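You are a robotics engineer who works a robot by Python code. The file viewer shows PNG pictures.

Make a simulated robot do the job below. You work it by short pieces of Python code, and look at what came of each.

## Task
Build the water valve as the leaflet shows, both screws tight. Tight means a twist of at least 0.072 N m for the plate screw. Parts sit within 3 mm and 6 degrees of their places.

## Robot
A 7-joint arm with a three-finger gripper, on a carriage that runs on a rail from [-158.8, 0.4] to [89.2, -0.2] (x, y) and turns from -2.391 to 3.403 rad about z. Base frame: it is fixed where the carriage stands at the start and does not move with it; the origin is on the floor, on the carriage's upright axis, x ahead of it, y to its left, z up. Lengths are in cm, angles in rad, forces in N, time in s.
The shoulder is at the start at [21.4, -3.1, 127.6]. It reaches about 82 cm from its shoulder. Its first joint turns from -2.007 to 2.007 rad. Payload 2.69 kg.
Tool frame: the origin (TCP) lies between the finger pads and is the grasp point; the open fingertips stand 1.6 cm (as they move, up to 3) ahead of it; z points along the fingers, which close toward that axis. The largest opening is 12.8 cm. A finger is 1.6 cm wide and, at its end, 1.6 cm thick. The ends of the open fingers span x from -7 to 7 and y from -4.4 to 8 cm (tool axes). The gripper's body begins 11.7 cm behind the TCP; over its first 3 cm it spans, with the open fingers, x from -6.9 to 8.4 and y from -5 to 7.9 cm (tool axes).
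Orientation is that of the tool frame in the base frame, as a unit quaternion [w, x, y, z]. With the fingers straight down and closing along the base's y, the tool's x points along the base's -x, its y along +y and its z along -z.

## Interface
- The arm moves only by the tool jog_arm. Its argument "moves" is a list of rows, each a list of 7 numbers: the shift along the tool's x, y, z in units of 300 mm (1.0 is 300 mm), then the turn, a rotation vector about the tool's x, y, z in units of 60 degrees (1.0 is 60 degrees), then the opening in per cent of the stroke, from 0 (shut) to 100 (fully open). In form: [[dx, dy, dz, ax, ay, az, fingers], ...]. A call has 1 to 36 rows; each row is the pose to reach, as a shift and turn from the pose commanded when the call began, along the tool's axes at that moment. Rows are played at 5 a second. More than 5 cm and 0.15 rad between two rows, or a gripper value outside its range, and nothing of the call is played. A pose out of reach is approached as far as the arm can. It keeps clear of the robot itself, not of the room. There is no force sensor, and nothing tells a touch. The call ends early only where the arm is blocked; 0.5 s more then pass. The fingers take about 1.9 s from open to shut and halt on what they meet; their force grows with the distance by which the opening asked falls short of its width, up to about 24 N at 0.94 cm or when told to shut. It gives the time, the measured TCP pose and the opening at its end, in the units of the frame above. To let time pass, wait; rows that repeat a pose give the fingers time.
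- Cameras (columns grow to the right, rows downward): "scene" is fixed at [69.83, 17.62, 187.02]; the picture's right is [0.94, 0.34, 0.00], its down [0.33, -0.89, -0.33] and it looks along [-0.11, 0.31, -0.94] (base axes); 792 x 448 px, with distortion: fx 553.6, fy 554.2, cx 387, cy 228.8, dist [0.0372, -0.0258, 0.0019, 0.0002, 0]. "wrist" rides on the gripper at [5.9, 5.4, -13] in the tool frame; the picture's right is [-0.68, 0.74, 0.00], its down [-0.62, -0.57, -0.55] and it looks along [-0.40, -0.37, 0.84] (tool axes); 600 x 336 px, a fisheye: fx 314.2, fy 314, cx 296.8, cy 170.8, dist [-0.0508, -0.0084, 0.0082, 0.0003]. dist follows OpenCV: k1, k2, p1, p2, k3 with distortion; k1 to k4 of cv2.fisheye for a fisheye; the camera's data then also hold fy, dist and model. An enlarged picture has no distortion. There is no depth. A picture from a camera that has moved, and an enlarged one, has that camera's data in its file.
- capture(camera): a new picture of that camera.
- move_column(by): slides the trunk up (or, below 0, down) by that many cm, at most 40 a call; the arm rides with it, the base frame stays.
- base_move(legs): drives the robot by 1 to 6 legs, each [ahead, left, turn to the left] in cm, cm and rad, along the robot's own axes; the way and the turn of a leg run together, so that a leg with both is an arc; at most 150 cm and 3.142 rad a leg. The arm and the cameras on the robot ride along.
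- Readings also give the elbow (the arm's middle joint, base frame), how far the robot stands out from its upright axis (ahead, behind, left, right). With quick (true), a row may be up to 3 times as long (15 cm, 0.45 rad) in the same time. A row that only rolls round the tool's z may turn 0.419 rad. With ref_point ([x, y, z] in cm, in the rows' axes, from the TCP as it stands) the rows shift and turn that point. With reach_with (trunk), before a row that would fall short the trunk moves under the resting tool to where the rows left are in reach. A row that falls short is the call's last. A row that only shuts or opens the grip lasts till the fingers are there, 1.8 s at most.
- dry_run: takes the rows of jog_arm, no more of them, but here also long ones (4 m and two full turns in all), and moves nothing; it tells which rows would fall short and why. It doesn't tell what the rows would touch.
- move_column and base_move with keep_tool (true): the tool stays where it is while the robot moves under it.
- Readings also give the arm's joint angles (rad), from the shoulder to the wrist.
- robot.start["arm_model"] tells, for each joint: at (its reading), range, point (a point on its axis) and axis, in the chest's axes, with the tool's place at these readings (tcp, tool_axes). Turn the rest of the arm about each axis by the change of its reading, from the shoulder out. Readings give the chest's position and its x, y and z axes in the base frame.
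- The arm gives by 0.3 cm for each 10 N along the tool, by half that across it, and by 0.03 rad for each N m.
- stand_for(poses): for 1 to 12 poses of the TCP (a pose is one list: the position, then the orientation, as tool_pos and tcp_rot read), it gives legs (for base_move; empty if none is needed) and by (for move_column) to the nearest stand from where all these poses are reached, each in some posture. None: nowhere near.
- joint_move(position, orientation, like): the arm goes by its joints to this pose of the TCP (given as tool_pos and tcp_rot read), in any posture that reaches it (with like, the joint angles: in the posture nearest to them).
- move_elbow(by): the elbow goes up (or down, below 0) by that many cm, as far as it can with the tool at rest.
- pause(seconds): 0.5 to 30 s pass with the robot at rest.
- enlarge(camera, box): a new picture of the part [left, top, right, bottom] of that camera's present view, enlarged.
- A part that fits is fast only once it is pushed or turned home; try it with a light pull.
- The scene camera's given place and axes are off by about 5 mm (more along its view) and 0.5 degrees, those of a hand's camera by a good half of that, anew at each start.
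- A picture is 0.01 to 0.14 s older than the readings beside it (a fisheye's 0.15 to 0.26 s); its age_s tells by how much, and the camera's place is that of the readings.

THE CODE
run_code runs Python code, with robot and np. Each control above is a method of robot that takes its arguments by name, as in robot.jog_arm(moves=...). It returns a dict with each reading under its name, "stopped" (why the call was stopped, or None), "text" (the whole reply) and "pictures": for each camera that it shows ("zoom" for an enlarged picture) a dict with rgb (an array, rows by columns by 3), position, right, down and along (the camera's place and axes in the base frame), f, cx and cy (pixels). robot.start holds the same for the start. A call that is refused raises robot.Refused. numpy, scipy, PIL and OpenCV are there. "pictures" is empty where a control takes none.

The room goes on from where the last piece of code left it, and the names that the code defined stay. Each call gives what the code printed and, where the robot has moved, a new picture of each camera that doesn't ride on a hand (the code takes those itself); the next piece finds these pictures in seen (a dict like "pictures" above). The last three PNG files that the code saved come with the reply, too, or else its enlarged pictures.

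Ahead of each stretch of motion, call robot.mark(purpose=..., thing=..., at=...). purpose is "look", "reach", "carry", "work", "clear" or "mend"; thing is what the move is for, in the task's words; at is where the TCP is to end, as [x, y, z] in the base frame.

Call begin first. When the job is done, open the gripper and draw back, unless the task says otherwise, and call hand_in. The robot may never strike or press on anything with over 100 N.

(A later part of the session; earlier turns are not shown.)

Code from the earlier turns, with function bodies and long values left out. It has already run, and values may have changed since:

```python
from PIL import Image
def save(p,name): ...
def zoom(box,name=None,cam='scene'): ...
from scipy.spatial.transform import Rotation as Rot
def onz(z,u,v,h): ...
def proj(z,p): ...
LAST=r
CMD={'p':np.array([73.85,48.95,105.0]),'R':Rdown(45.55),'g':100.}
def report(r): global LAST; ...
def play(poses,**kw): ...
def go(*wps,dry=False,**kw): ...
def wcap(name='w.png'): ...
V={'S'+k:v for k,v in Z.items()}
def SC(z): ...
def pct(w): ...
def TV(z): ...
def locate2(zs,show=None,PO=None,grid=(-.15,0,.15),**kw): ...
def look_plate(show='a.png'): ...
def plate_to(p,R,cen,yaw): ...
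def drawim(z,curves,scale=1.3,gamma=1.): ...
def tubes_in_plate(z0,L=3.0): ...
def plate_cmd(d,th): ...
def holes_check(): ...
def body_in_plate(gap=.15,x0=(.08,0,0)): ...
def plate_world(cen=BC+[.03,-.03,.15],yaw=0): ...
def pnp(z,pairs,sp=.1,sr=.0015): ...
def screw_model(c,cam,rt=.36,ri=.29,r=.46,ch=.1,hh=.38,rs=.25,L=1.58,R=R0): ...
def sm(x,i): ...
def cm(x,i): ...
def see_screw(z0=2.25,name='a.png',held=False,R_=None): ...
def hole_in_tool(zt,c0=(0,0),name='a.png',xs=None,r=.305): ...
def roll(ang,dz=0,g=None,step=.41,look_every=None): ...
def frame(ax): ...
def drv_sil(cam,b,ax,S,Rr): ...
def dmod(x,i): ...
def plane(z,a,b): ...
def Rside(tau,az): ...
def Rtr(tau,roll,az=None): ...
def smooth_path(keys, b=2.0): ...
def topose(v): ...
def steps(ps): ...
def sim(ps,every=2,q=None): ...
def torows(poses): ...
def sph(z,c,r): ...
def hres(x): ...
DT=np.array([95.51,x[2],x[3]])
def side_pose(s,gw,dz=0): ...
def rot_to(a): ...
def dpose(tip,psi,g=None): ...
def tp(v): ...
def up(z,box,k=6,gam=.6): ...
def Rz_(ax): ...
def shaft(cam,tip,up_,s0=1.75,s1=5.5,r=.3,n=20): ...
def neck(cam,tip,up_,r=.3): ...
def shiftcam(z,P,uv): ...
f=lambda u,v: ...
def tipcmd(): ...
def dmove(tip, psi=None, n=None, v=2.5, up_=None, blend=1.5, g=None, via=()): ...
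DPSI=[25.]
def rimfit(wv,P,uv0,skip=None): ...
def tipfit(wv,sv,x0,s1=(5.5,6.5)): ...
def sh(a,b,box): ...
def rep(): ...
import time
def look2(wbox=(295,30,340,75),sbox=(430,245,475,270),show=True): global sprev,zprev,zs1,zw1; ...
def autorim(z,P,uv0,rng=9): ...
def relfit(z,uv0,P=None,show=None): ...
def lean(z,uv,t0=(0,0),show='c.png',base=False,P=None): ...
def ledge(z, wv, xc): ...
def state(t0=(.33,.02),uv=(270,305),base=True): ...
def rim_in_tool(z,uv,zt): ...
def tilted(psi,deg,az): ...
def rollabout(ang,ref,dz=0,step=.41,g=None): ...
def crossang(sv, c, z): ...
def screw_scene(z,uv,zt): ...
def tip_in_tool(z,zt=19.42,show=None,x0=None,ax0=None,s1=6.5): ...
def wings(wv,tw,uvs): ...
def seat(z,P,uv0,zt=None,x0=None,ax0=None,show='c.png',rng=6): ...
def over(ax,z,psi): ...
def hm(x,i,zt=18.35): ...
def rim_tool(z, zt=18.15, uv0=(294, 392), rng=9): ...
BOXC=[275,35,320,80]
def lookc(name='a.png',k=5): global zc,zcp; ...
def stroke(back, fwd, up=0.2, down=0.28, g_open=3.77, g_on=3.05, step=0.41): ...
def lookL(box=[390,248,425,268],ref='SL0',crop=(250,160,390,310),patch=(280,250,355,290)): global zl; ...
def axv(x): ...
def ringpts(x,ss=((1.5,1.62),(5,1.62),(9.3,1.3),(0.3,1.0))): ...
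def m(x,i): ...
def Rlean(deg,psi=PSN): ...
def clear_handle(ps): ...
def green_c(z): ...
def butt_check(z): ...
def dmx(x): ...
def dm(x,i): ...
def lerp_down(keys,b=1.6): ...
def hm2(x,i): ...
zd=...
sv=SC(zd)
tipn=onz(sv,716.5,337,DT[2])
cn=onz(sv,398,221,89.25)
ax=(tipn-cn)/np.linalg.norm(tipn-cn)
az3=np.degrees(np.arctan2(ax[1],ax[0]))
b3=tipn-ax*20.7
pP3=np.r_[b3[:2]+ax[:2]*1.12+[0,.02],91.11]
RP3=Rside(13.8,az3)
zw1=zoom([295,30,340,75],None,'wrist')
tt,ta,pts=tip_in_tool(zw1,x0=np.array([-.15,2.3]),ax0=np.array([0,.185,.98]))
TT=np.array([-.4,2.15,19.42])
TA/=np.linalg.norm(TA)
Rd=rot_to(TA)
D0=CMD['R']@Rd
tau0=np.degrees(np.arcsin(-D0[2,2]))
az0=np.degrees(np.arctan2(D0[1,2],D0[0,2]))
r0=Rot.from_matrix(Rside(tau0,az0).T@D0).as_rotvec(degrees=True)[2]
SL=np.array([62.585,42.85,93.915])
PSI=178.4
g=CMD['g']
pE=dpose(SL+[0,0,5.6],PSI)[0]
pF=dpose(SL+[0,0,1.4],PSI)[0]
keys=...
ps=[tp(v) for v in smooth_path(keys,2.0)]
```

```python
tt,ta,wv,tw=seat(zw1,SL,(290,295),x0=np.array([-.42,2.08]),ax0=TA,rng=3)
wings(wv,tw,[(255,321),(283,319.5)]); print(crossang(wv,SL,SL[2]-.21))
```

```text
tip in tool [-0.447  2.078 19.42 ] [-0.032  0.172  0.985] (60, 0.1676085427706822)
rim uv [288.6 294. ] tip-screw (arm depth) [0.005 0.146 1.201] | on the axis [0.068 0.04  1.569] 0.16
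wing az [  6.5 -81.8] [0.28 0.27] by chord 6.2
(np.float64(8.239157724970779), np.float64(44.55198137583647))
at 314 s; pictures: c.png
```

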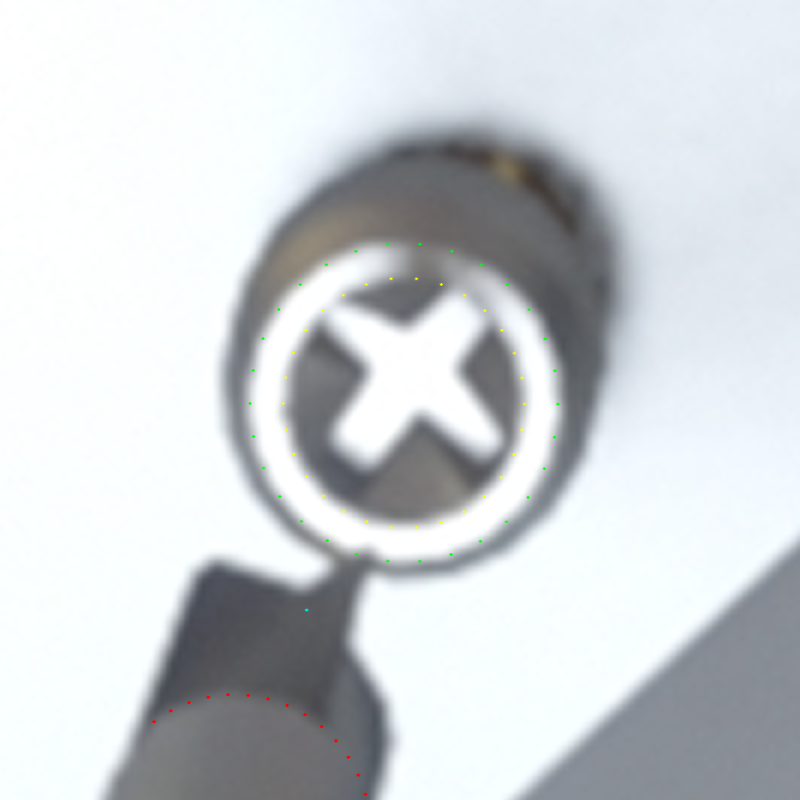

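```python
TT=tt.copy(); TA=ta.copy(); Rd=rot_to(TA)
TL=tipcmd()-np.array([.02,.125,1.28]); print(TL)
def leanv(deg,az): return np.array([np.sin(np.radians(deg))*np.cos(np.radians(az)),np.sin(np.radians(deg))*np.sin(np.radians(az)),np.cos(np.radians(deg))])
LEAN=leanv(3.8,270); lv=Rot.from_matrix(rot_to(LEAN)).as_rotvec()
robot.mark(purpose='work',thing='left screw (seat the screwdriver)',at=[float(a) for a in CMD['p']+[0,-1.3,-1.6]])
dmove(TL+[0,0,-.33],179.6,n=3,up_=LEAN,blend=1.5,via=[(3,np.r_[TL+[0,0,.5],179.6,lv,CMD['g']])])
look2(sbox=(385,240,445,274),show=False); tt,ta,wv,tw=seat(zw1,SL,(272,330),rng=9)
```

```text
[62.52  42.798 94.047]
t 315.6 pos [ 62.49  40.32 113.14] meas-cmd [0.16 0.11 0.06] rot [-0.005 -0.002  0.006] yaw 179.7 gw 3.81 q [ 0.13 -0.81 -0.25  2.03 -0.38  1.32 -2.03]  
tip in tool [-0.441  2.064 19.42 ] [-0.033  0.17   0.985] (67, 0.20979773045216044)
rim uv [269.5 335.2] tip-screw (arm depth) [-0.001  0.028 -0.305] | on the axis [ 0.01   0.005 -0.239] 0.17
at 316 s; pictures: scene, c.png
```

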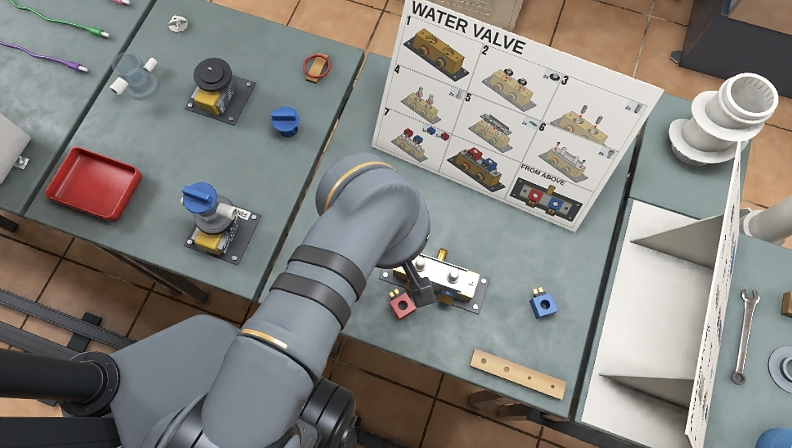

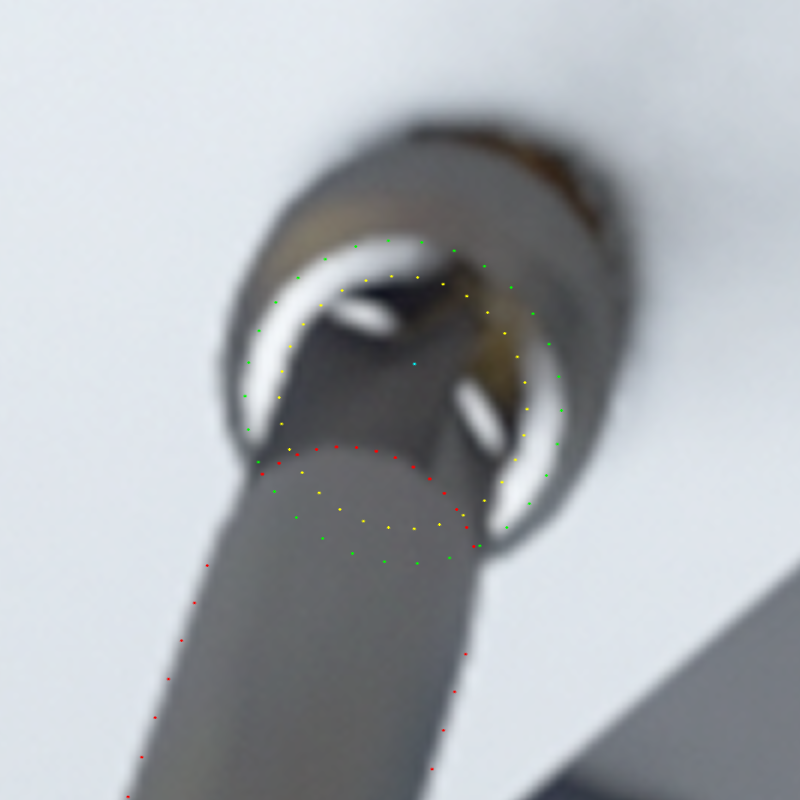

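```python
robot.mark(purpose='work',thing='screwdriver (centre the handle in the fingers)',at=[62.6,42.8,112.1])
play([(CMD['p'].copy(),CMD['R'].copy(),pct(w_)) for w_ in (4.3,4.3,3.6)]); time.sleep(.6)
w=wcap('w.png'); zh=zoom([215,40,385,210],'b.png','wrist')
```

```text
t 317.5 pos [ 62.47  40.32 113.14] meas-cmd [0.14 0.11 0.06] rot [-0.005 -0.004  0.005] yaw 179.6 gw 3.55 q [ 0.13 -0.81 -0.25  2.03 -0.38  1.32 -2.03]
at 318 s; pictures: scene, w.png, b.png
```

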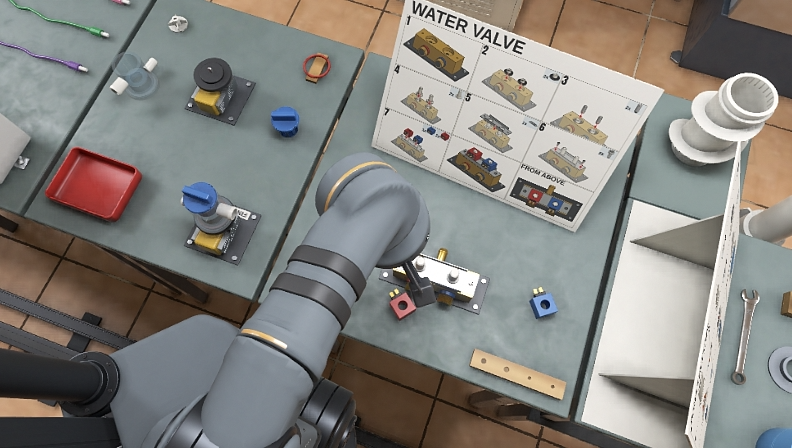

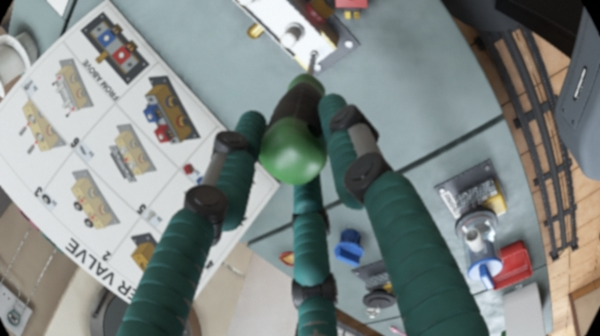

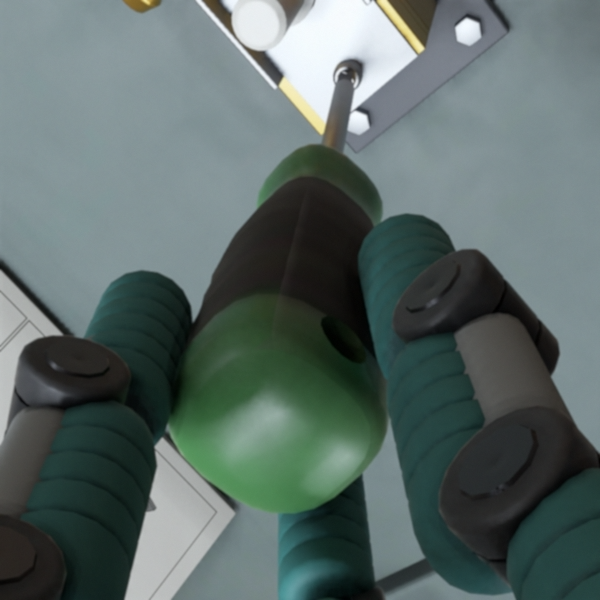

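```python
AXL=np.array([62.57,42.84])
p1,R1=over(AXL,112.1,179.6)
go(dict(p=p1,R=R1,n=5),blend=1.5)
play([(p1,R1,pct(w_)) for w_ in (2.8,2.0)]); time.sleep(.6)
zh=zoom([215,40,385,210],'b.png','wrist'); zc=zoom(BOXC,'c.png','wrist'); print(rim_tool(zc,rng=15), LAST["joints allow a turn about the tool's z of"])
```

```text
t 319.4 pos [ 62.57  42.85 112.18] meas-cmd [-0.06  0.09  0.08] rot [0.    0.002 0.003] yaw 179.8 gw 3.55 q [ 0.08 -0.73  0.05  1.74 -0.48  1.62 -2.18]  
t 320.1 pos [ 62.58  42.85 112.19] meas-cmd [-0.05  0.09  0.09] rot [0.    0.002 0.003] yaw 179.8 gw 3.54 q [ 0.08 -0.73  0.05  1.74 -0.48  1.62 -2.18]  
(array([ 0.009, -0.007, 18.15 ]), array([294.945, 386.381]), 0.22083970063922087) [5.585, -0.873]
at 320 s; pictures: scene, b.png, c.png
```

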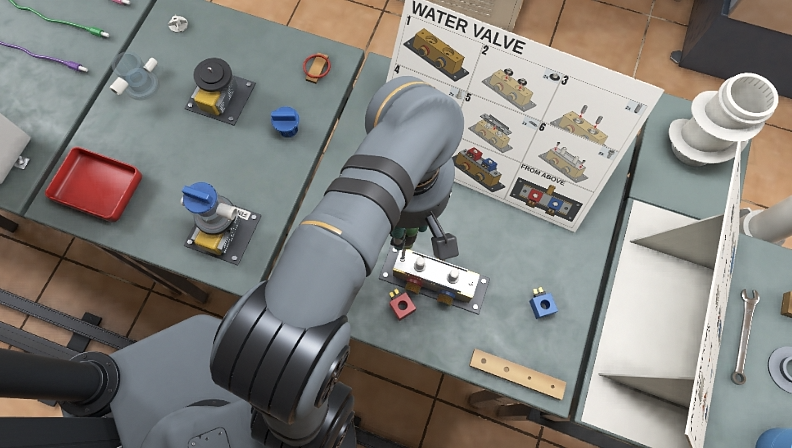

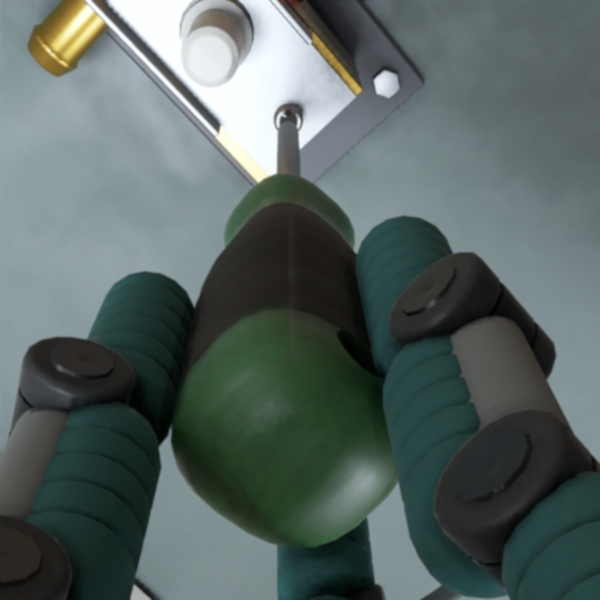

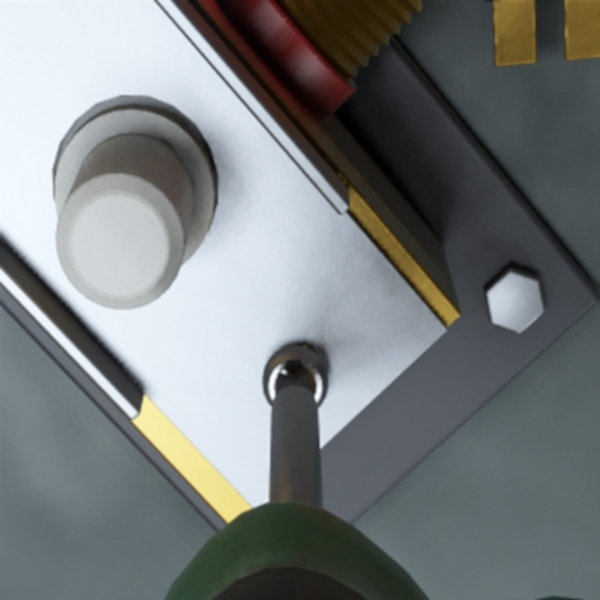

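```python
REF=np.array([-.03,-.04,0]); GON=2.0
def seq(steps_,g_=None,step=.41):
    # steps_: list of ('m',dxyz_world,n) or ('r',deg); the tip's axis is the reference point
    R_0=CMD['R'].copy(); p_=CMD['p'].copy(); rows=[]; d=np.zeros(3); a=0.; gg=CMD['g'] if g_ is None else pct(g_)
    for s in steps_:
        if s[0]=='m':
            for k in range(1,s[2]+1): rows.append([*(R_0.T@(d+np.array(s[1])*k/s[2])/30),0,0,a/60,gg])
            d=d+np.array(s[1])
        else:
            n=int(np.ceil(abs(np.radians(s[1]))/(s[2] if len(s)>2 else step)))
            for k in range(1,n+1): rows.append([*(R_0.T@d/30),0,0,(a+s[1]*k/n)/60,gg])
            a+=s[1]
    r=robot.jog_arm(moves=[[float(v) for v in row] for row in rows],ref_point=[float(v) for v in REF])
    R1=R_0@Rot.from_euler('z',a,degrees=True).as_matrix(); CMD.update(p=p_+R_0@REF-R1@REF+d,R=R1,g=gg); report(r)
    if r['stopped']: print(r['text'])
    return r
robot.mark(purpose='work',thing='left screw (tighten)',at=[62.6,42.8,111.7])
seq([('m',[0,0,-.25],1),('r',270)]); lookc(); cs,uvs,res=rim_tool(zc,rng=15); print('seated',cs,uvs,res); lookL(ref='SL1'); zseat=zc; ZS=LAST['tool_pos'][2]
```

```text
t 323.2 pos [ 62.59  42.84 111.98] meas-cmd [-0.05  0.01  0.13] rot [-0.004 -0.001  0.007] yaw -90.0 gw 3.54 q [-0.58  0.29 -0.02  1.82 -0.48  1.6   2.18]  
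seated [-0.021 -0.026 18.15 ] [295.463 389.022] 0.13654778427335068
head shift [-0.04  1.17  0.7 ]
at 323 s; pictures: scene, a.png, b.png
```

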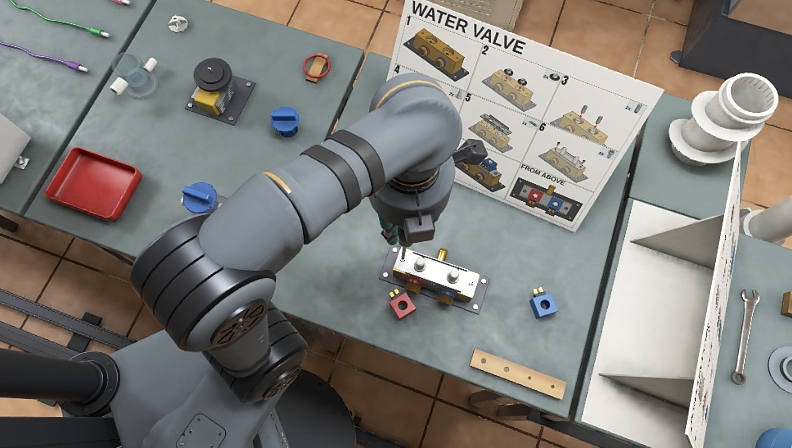

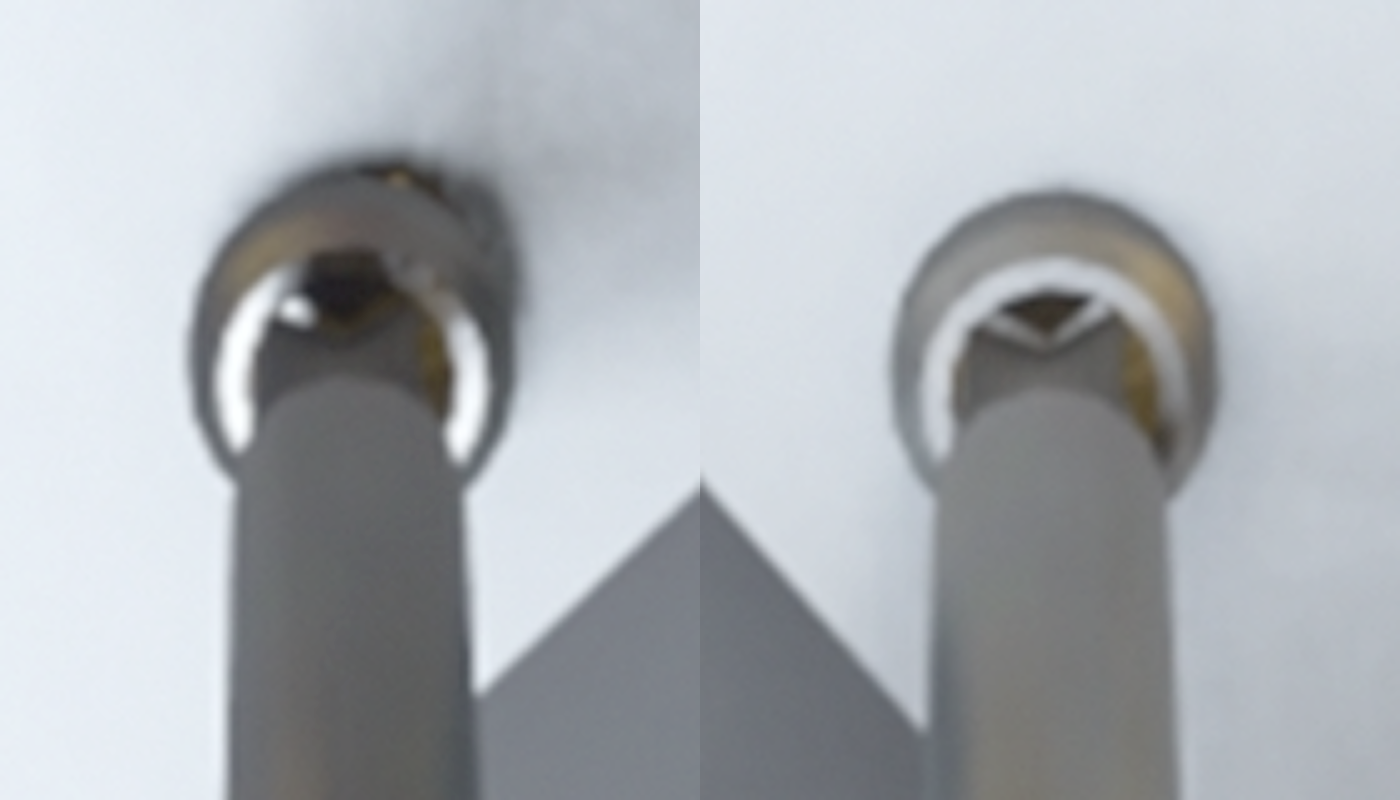

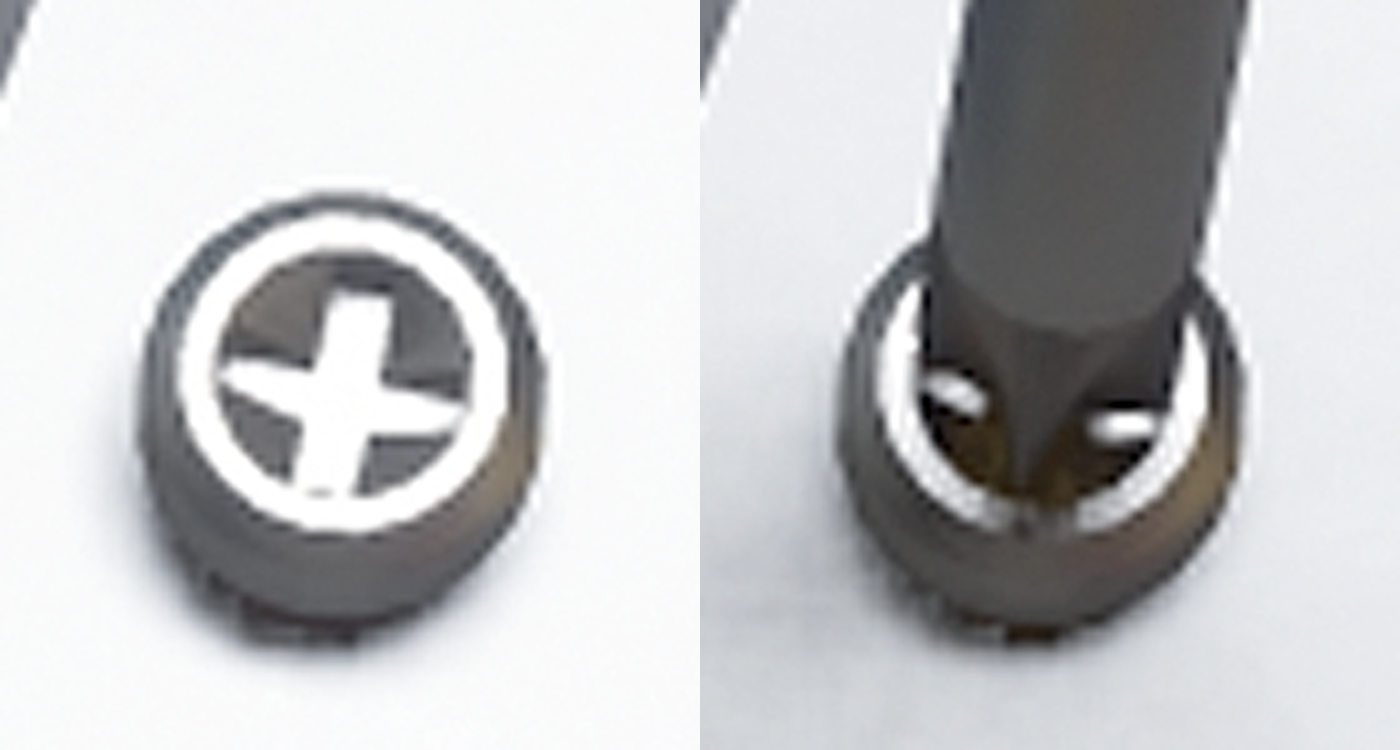

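```python
def aim(h):
    # offset of the screw from the tip, world axes; h: height of the tip above its seat
    uv0=proj(TV(zc),np.array([[cs[0],cs[1],18.15+h]]))[0]
    c,uv,res=rim_tool(zc,18.15+h,uv0,rng=15); nk=sh(zseat,zc,(275,383,315,420)); d=CMD['R']@np.r_[c[:2]-cs[:2],0]
    print('aim',d.round(3),'res',round(res,2),'neck shift',nk); return d,res
seq([('m',[0,0,.8],2),('r',-270)]); lookc(); d,res=aim(.8-.14)
```

```text
t 326.6 pos [ 62.8   42.78 112.68] meas-cmd [0.17 0.02 0.03] rot [-0.002 -0.002 -0.003] yaw 179.4 gw 3.54 q [ 0.09 -0.74  0.06  1.71 -0.5   1.65 -2.18]  
aim [-0.049  0.014  0.   ] res 0.14 neck shift None
at 327 s; pictures: scene, a.png
```

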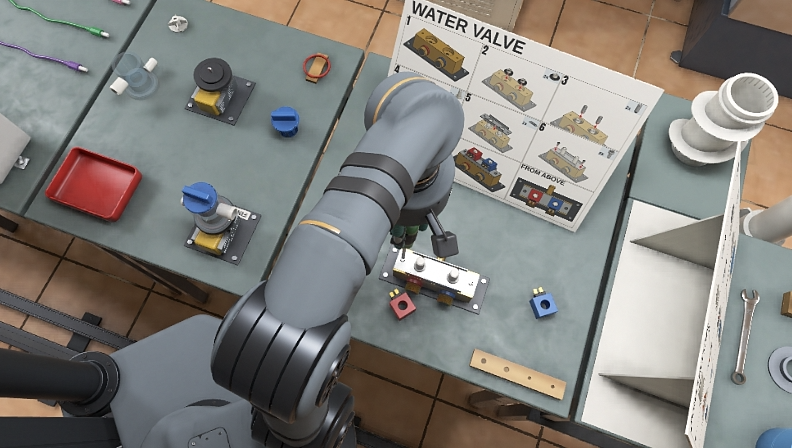

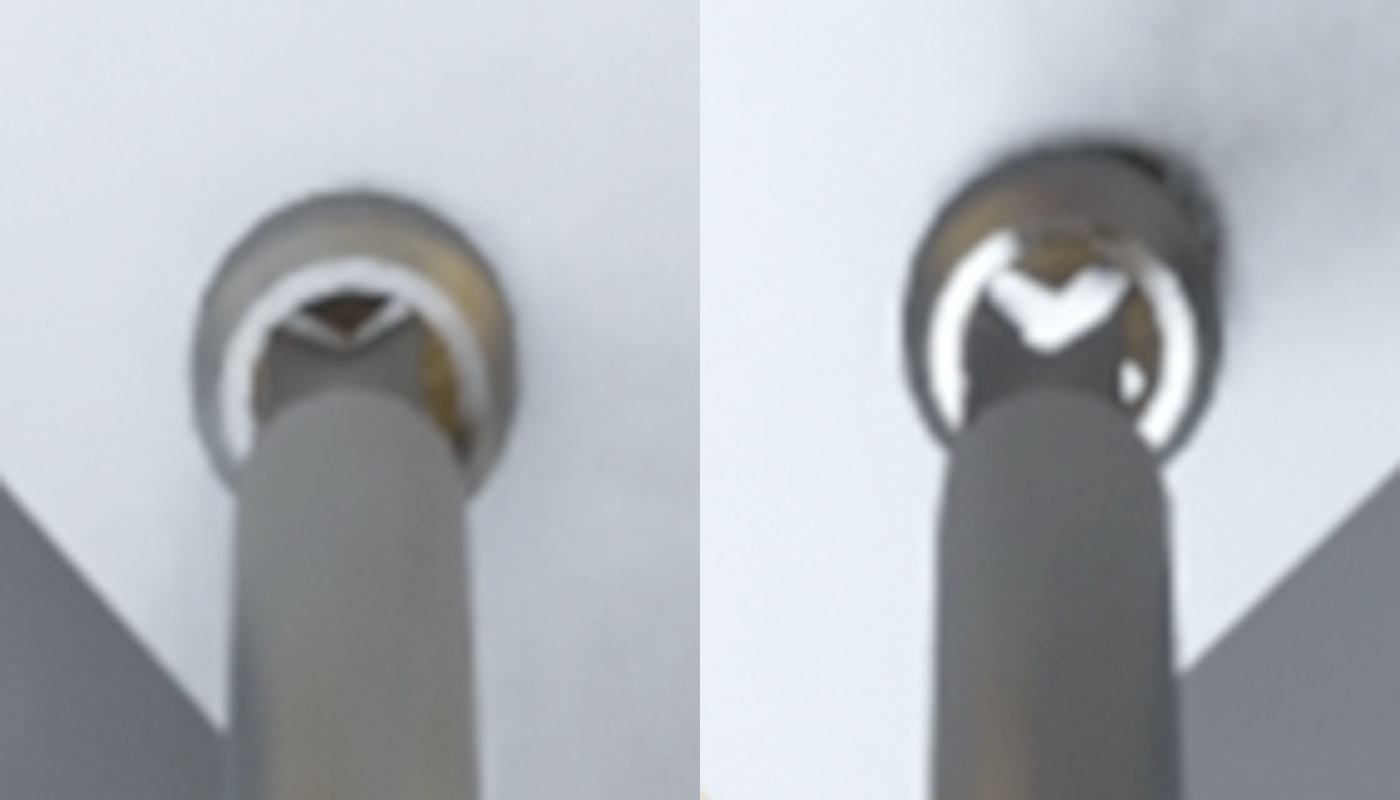

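```python
def seated_check(ref='SL1',**kw):
    global cs,zseat
    lookc(); cs_,uvs,res=rim_tool(zc,uv0=proj(TV(zc),cs[None])[0],rng=12); print('seated',cs_.round(3),round(res,2)); lookL(ref=ref,**kw); zseat=zc
    if res<.3: cs=cs_
    return res
seq([('m',np.r_[d[:2]*.7,-.5],1),('m',[0,0,-.4],2),('r',270)]); seated_check()
Image.open('a.png').save('c.png')
if LAST['tool_pos'][2]-CMD['p'][2]<.33:
    seq([('m',[0,0,.75],2),('r',-270)]); lookc(); d,res=aim(.75-.15)
```

```text
t 330.1 pos [ 62.55  42.9  112.01] meas-cmd [-0.06  0.06  0.26] rot [-0.    -0.003  0.006] yaw -90.1 gw 3.54 q [-0.56  0.27 -0.02  1.83 -0.47  1.59  2.19]  
seated [-0.044 -0.018 18.15 ] 0.12
head shift [-0.03  2.36  0.68]
t 333.5 pos [ 62.59  42.83 112.47] meas-cmd [-0.01  0.06 -0.03] rot [-0.    -0.004 -0.001] yaw 179.5 gw 3.54 q [ 0.09 -0.75  0.06  1.71 -0.5   1.64 -2.17]  
aim [-0.051  0.1    0.   ] res 0.21 neck shift [-1.44  0.86  0.76]
at 333 s; pictures: scene, b.png, c.png, a.png
```

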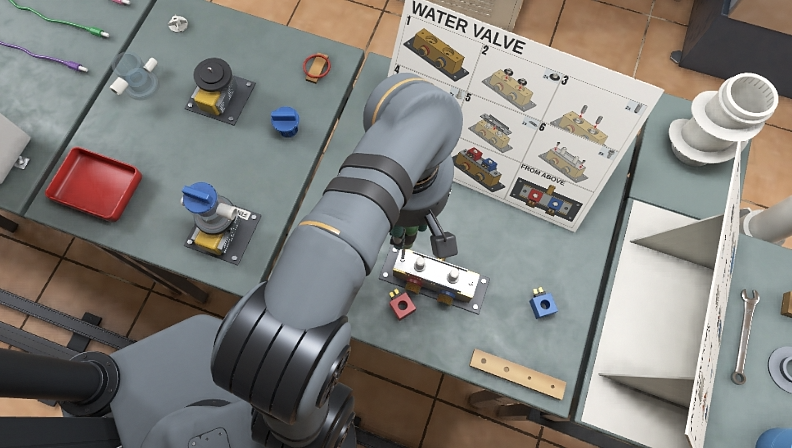

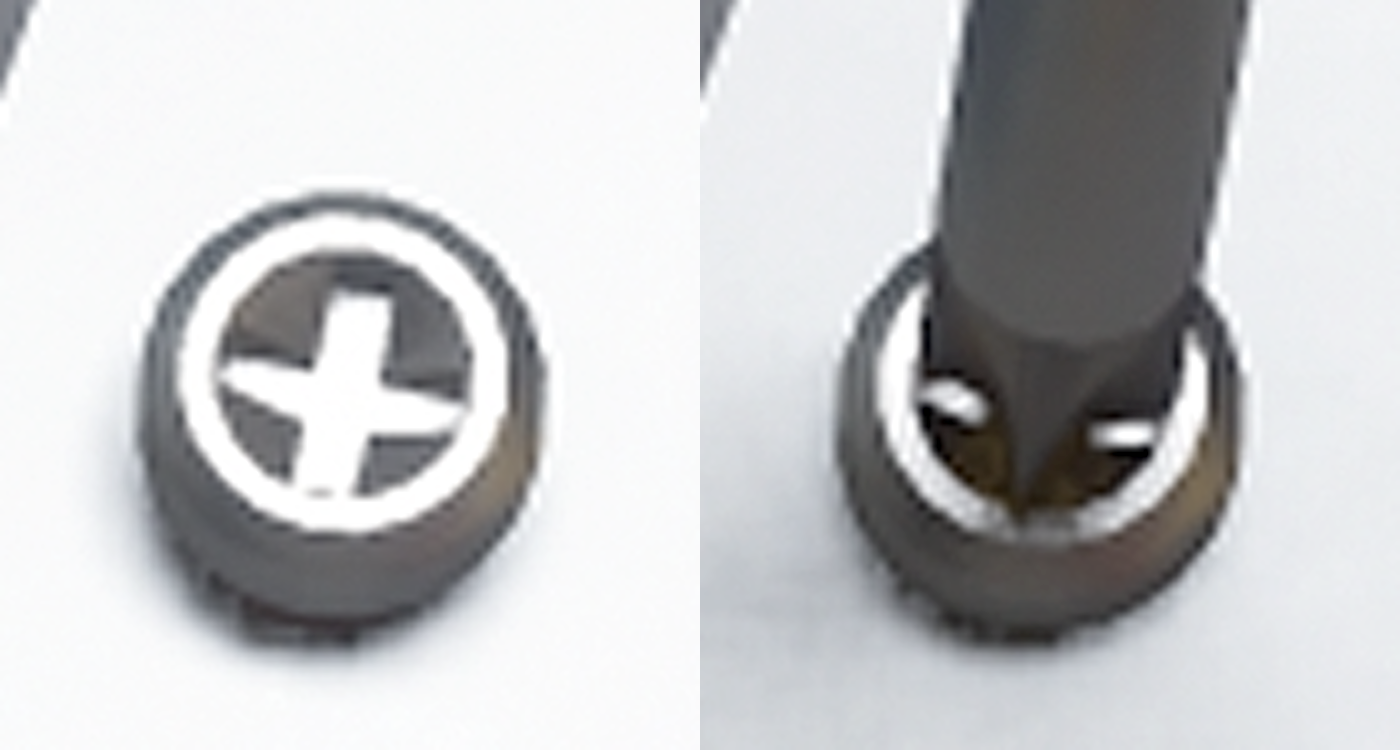

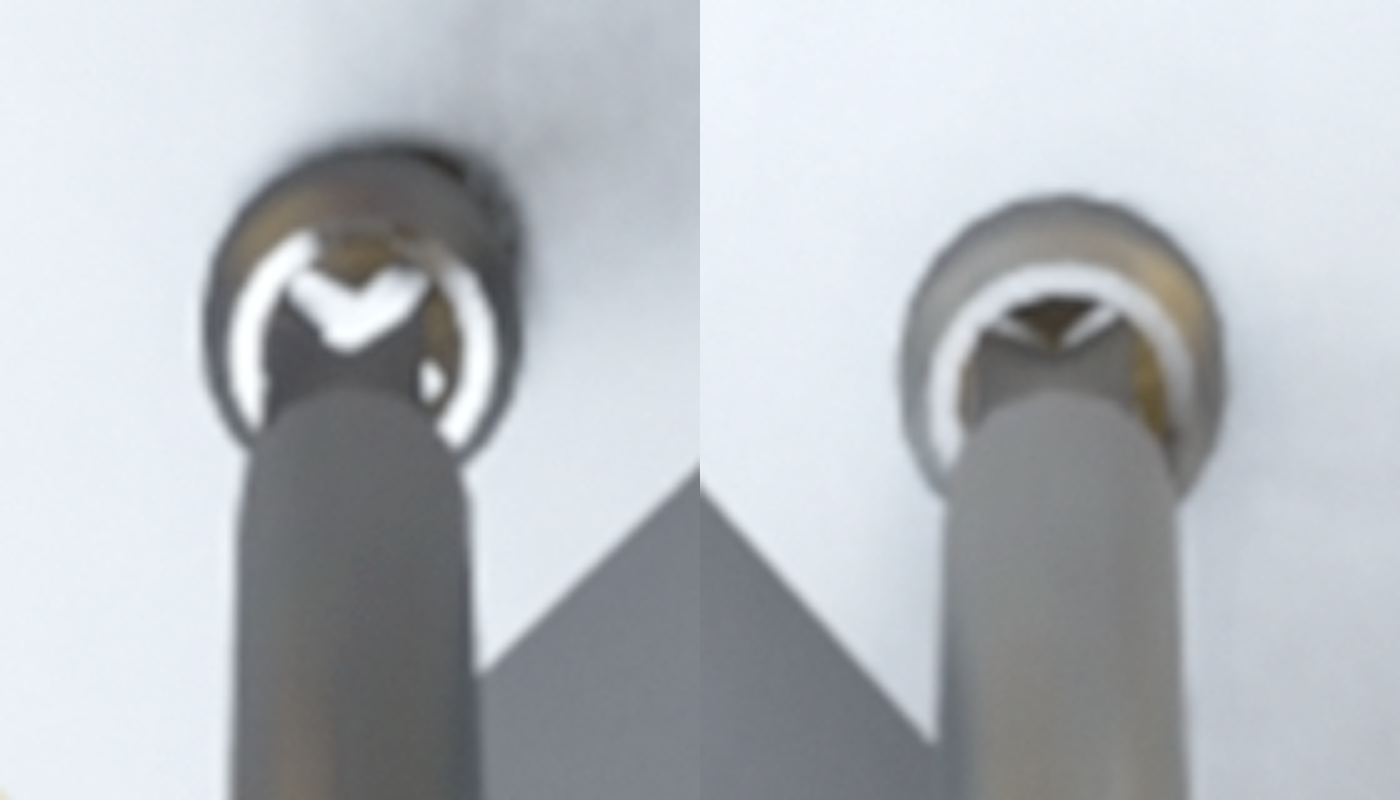

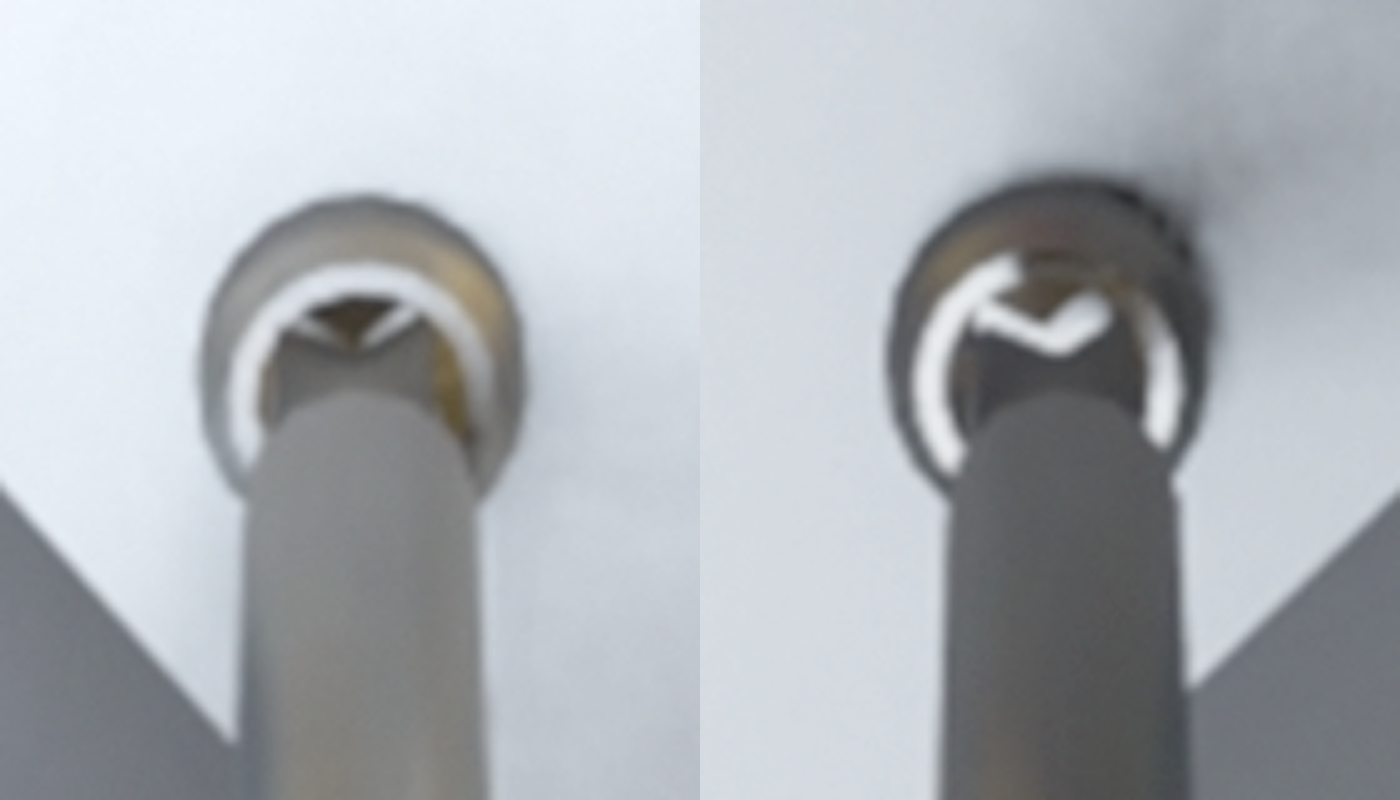

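```python
def hand_pic(name='h.png'):
    global zh,zhp
    zhp=zh; zh=zoom([215,40,385,210],None,'wrist'); return np.hstack([up(zhp,(130,150,450,570),2,.6),up(zh,(130,150,450,570),2,.6)])
zh=zoom([215,40,385,210],None,'wrist')
seq([('m',np.r_[d[:2]*.7,-.4],1),('m',[0,0,-.42],2)])
seq([('m',[0,0,0],1),('r',270)],g_=3.08); seated_check(); Image.fromarray(hand_pic()).save('c.png')
```

```text
t 334.4 pos [ 62.5   42.8  111.81] meas-cmd [-0.06 -0.04  0.13] rot [ 0.002 -0.006 -0.003] yaw 179.4 gw 3.54 q [ 0.09 -0.75  0.06  1.73 -0.48  1.61 -2.15]  
t 337.6 pos [ 62.68  43.06 111.91] meas-cmd [0.11 0.15 0.23] rot [ 0.001 -0.004  0.001] yaw -90.3 gw 3.54 q [-0.56  0.26 -0.02  1.83 -0.48  1.59  2.21]  
seated [-0.189 -0.064 18.15 ] 0.14
head shift [-0.18  3.59  0.62]
at 338 s; pictures: scene, a.png, b.png, c.png
```

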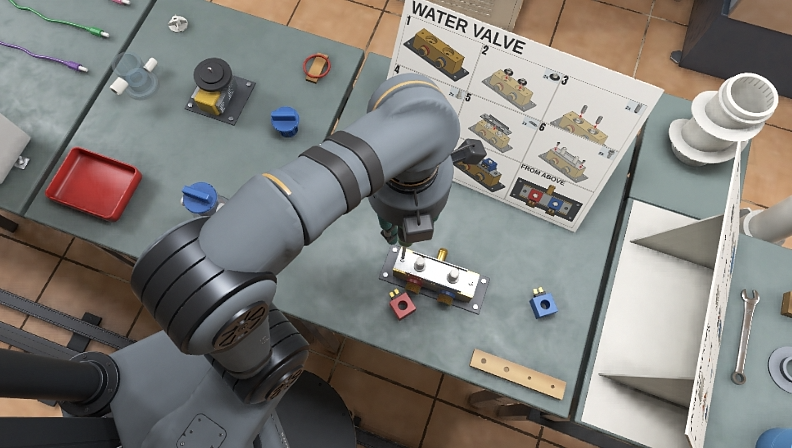

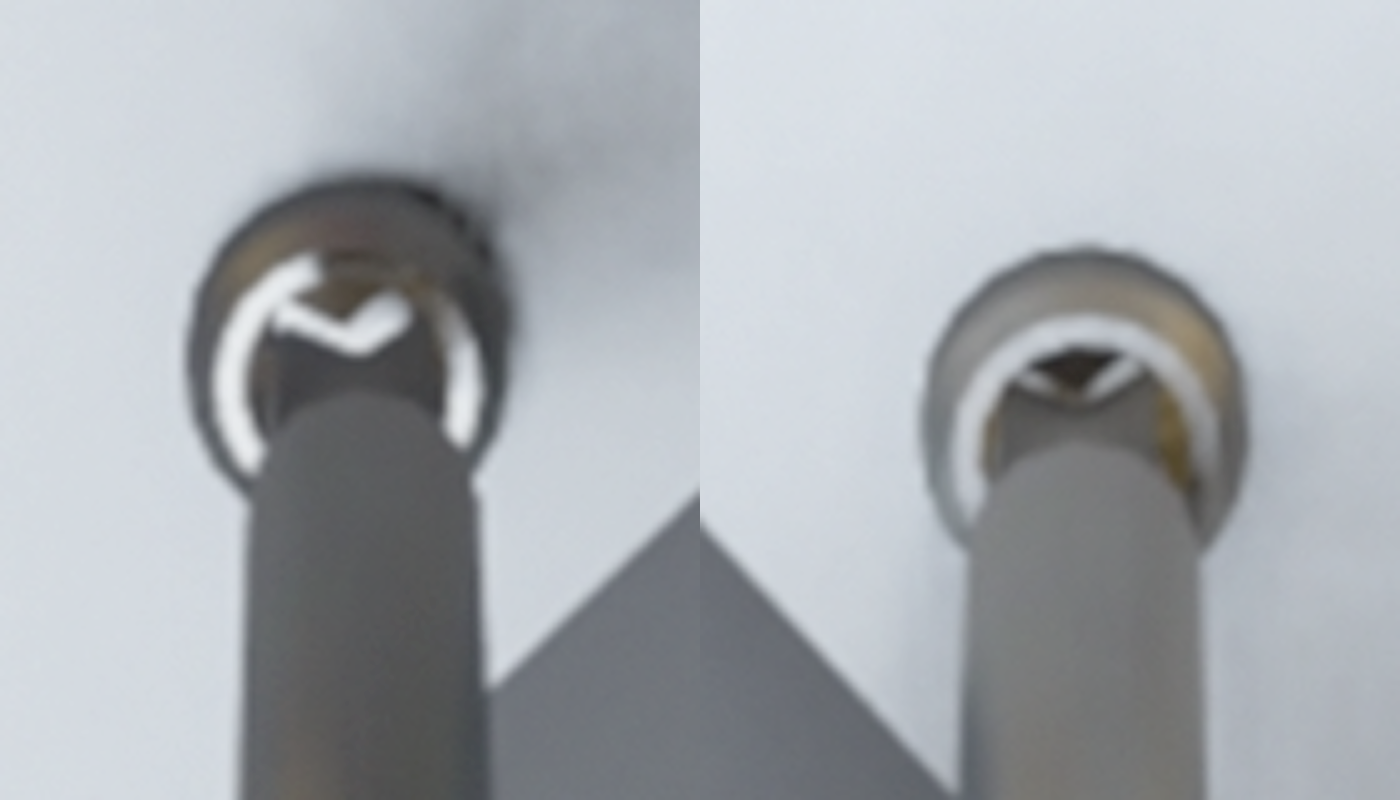

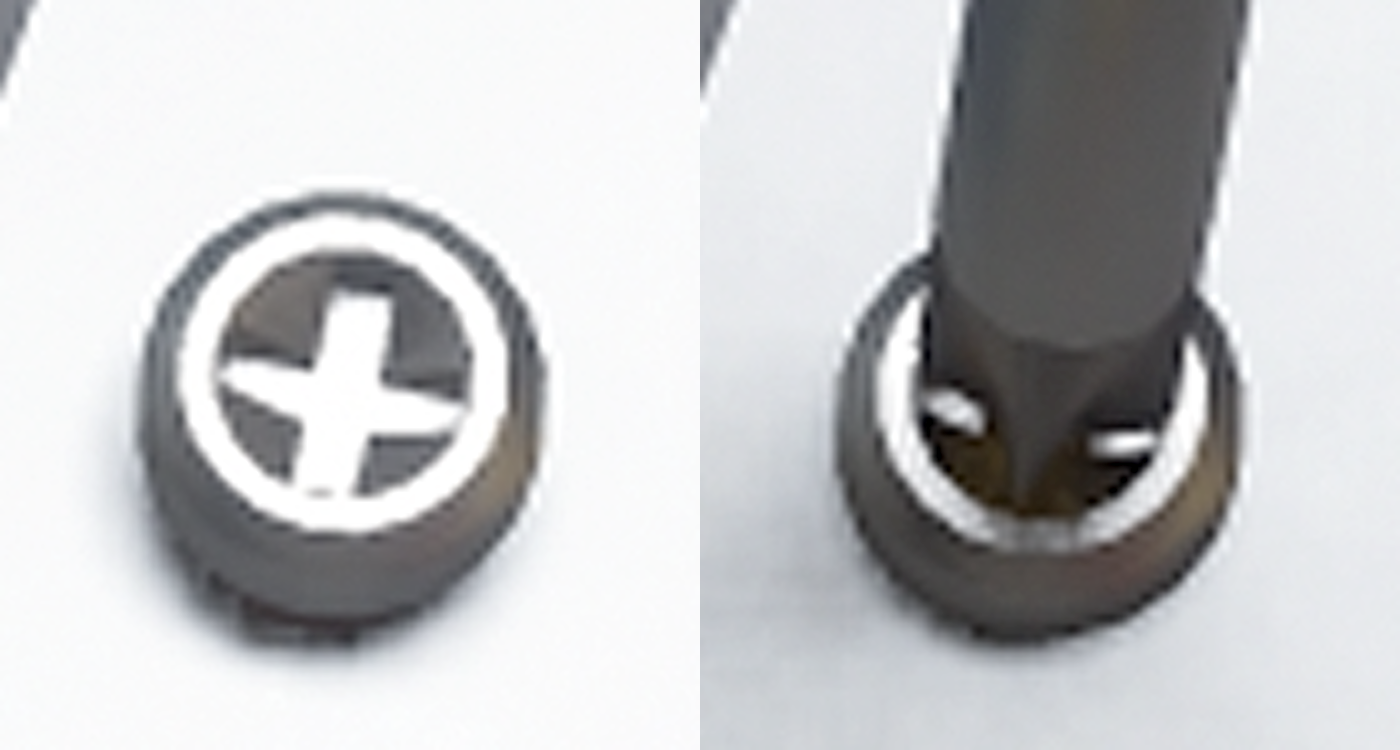

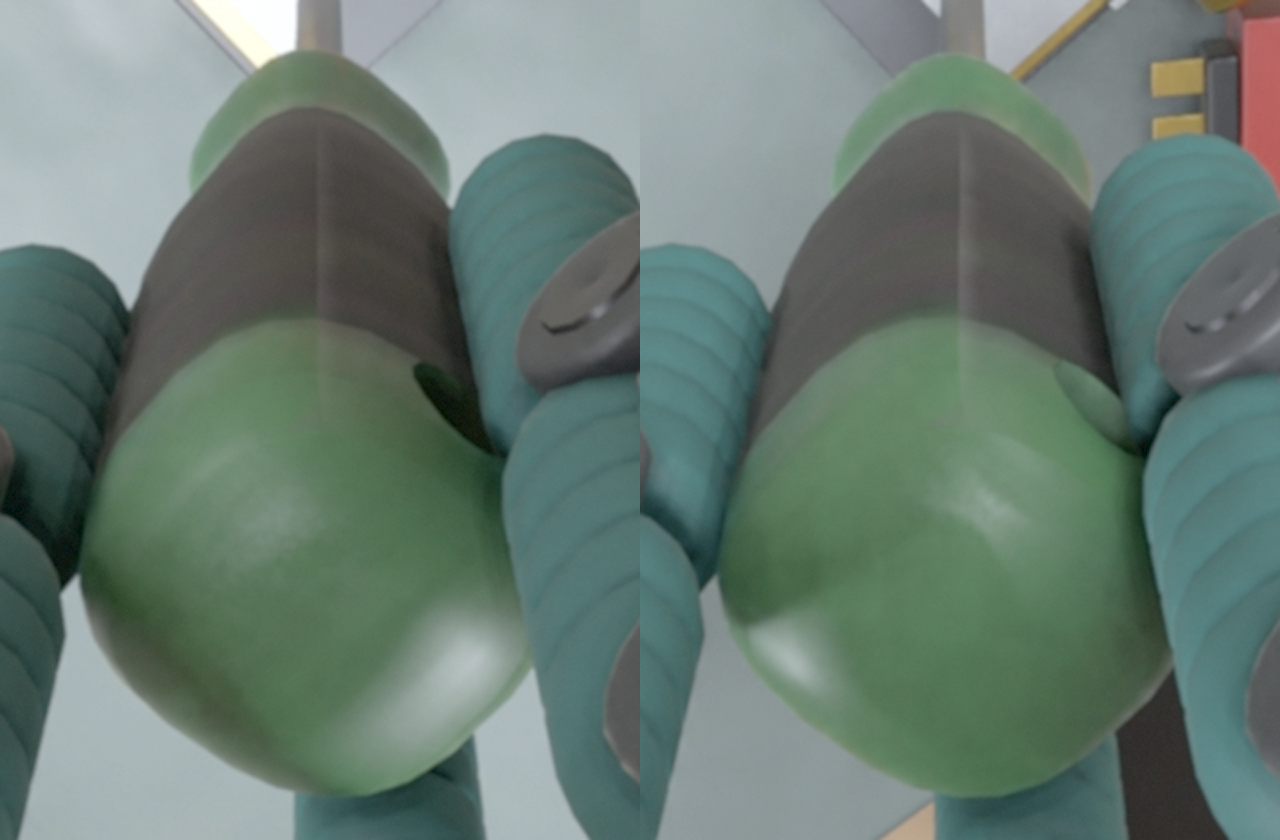

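```python
def cycle(ref,fwd=270,down=.82,lift=.75,g_=None,maxoff=.22,**kw):
    global REF,d
    REF=np.r_[cs[:2]+[-.01,-.01],0]
    seq([('m',[0,0,lift],2),('r',-270)]); lookc('d.png'); d,res=aim(lift-.2)
    if res>.35 or np.linalg.norm(d)>maxoff: print('check the aim'); return False
    seq([('m',np.r_[d[:2]*.75,-down*.5],1),('m',[0,0,-down*.5],2),('r',fwd)],g_=g_); seated_check(ref,**kw); Image.fromarray(hand_pic()).save('c.png'); return True
cycle('SL1')
```

```text
t 340.8 pos [ 62.52  42.7  112.33] meas-cmd [-0.17  0.06 -0.1 ] rot [-0.004 -0.002 -0.003] yaw 179.4 gw 3.54 q [ 0.1  -0.76  0.06  1.71 -0.49  1.64 -2.17]  
aim [0.06  0.254 0.   ] res 0.23 neck shift [1.78 2.05 0.71]
check the aim
at 341 s; pictures: scene, d.png
```

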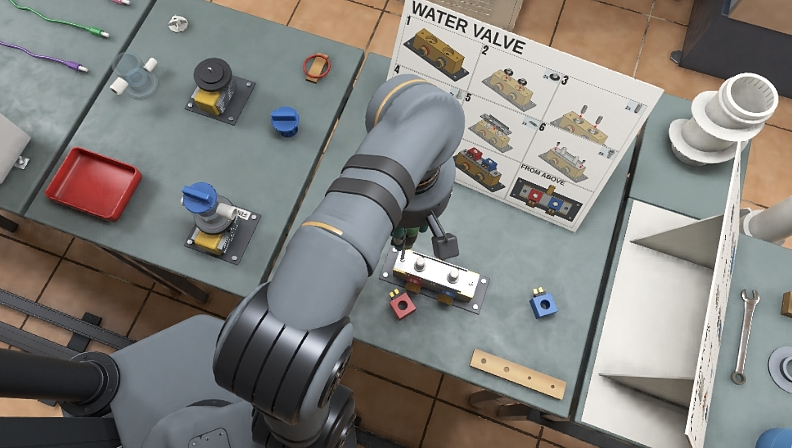

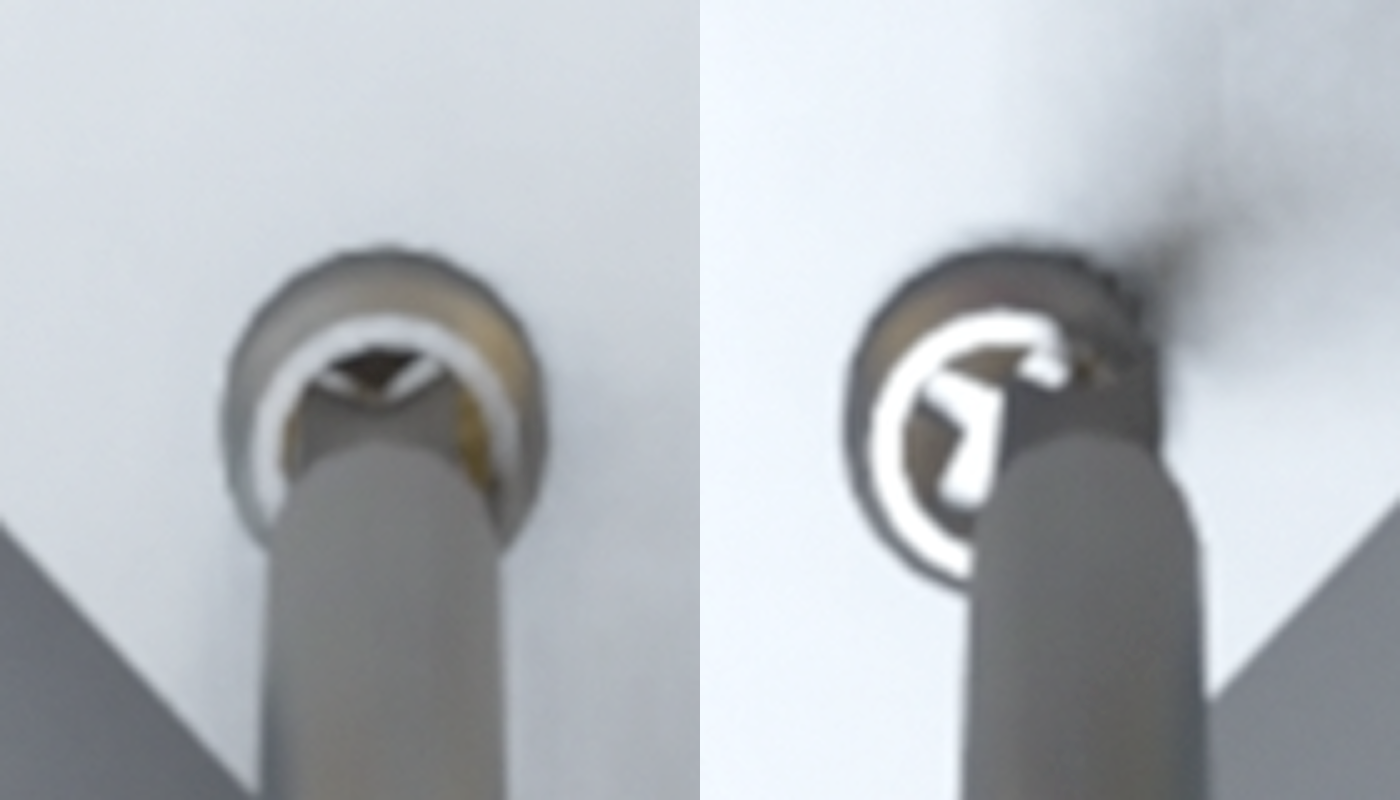

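```python
def engage_turn(ref,fwd=270,down=.82,k=.9,g_=None,**kw):
    seq([('m',np.r_[d[:2]*k,-down*.2],1),('m',[0,0,-down*.8],3),('r',fwd)],g_=g_); seated_check(ref,**kw); Image.fromarray(hand_pic()).save('c.png')
REF=np.array([-.1,-.05,0])
engage_turn('SL1')
```

```text
t 344.6 pos [ 62.67  42.96 111.78] meas-cmd [-0.03 -0.06  0.17] rot [ 0.003 -0.003  0.004] yaw -90.2 gw 3.48 q [-0.55  0.24 -0.02  1.84 -0.47  1.58  2.21]  
seated [-0.267 -0.117 18.15 ] 0.15
head shift [-0.24  4.61  0.55]
at 345 s; pictures: scene, a.png, b.png, c.png
```

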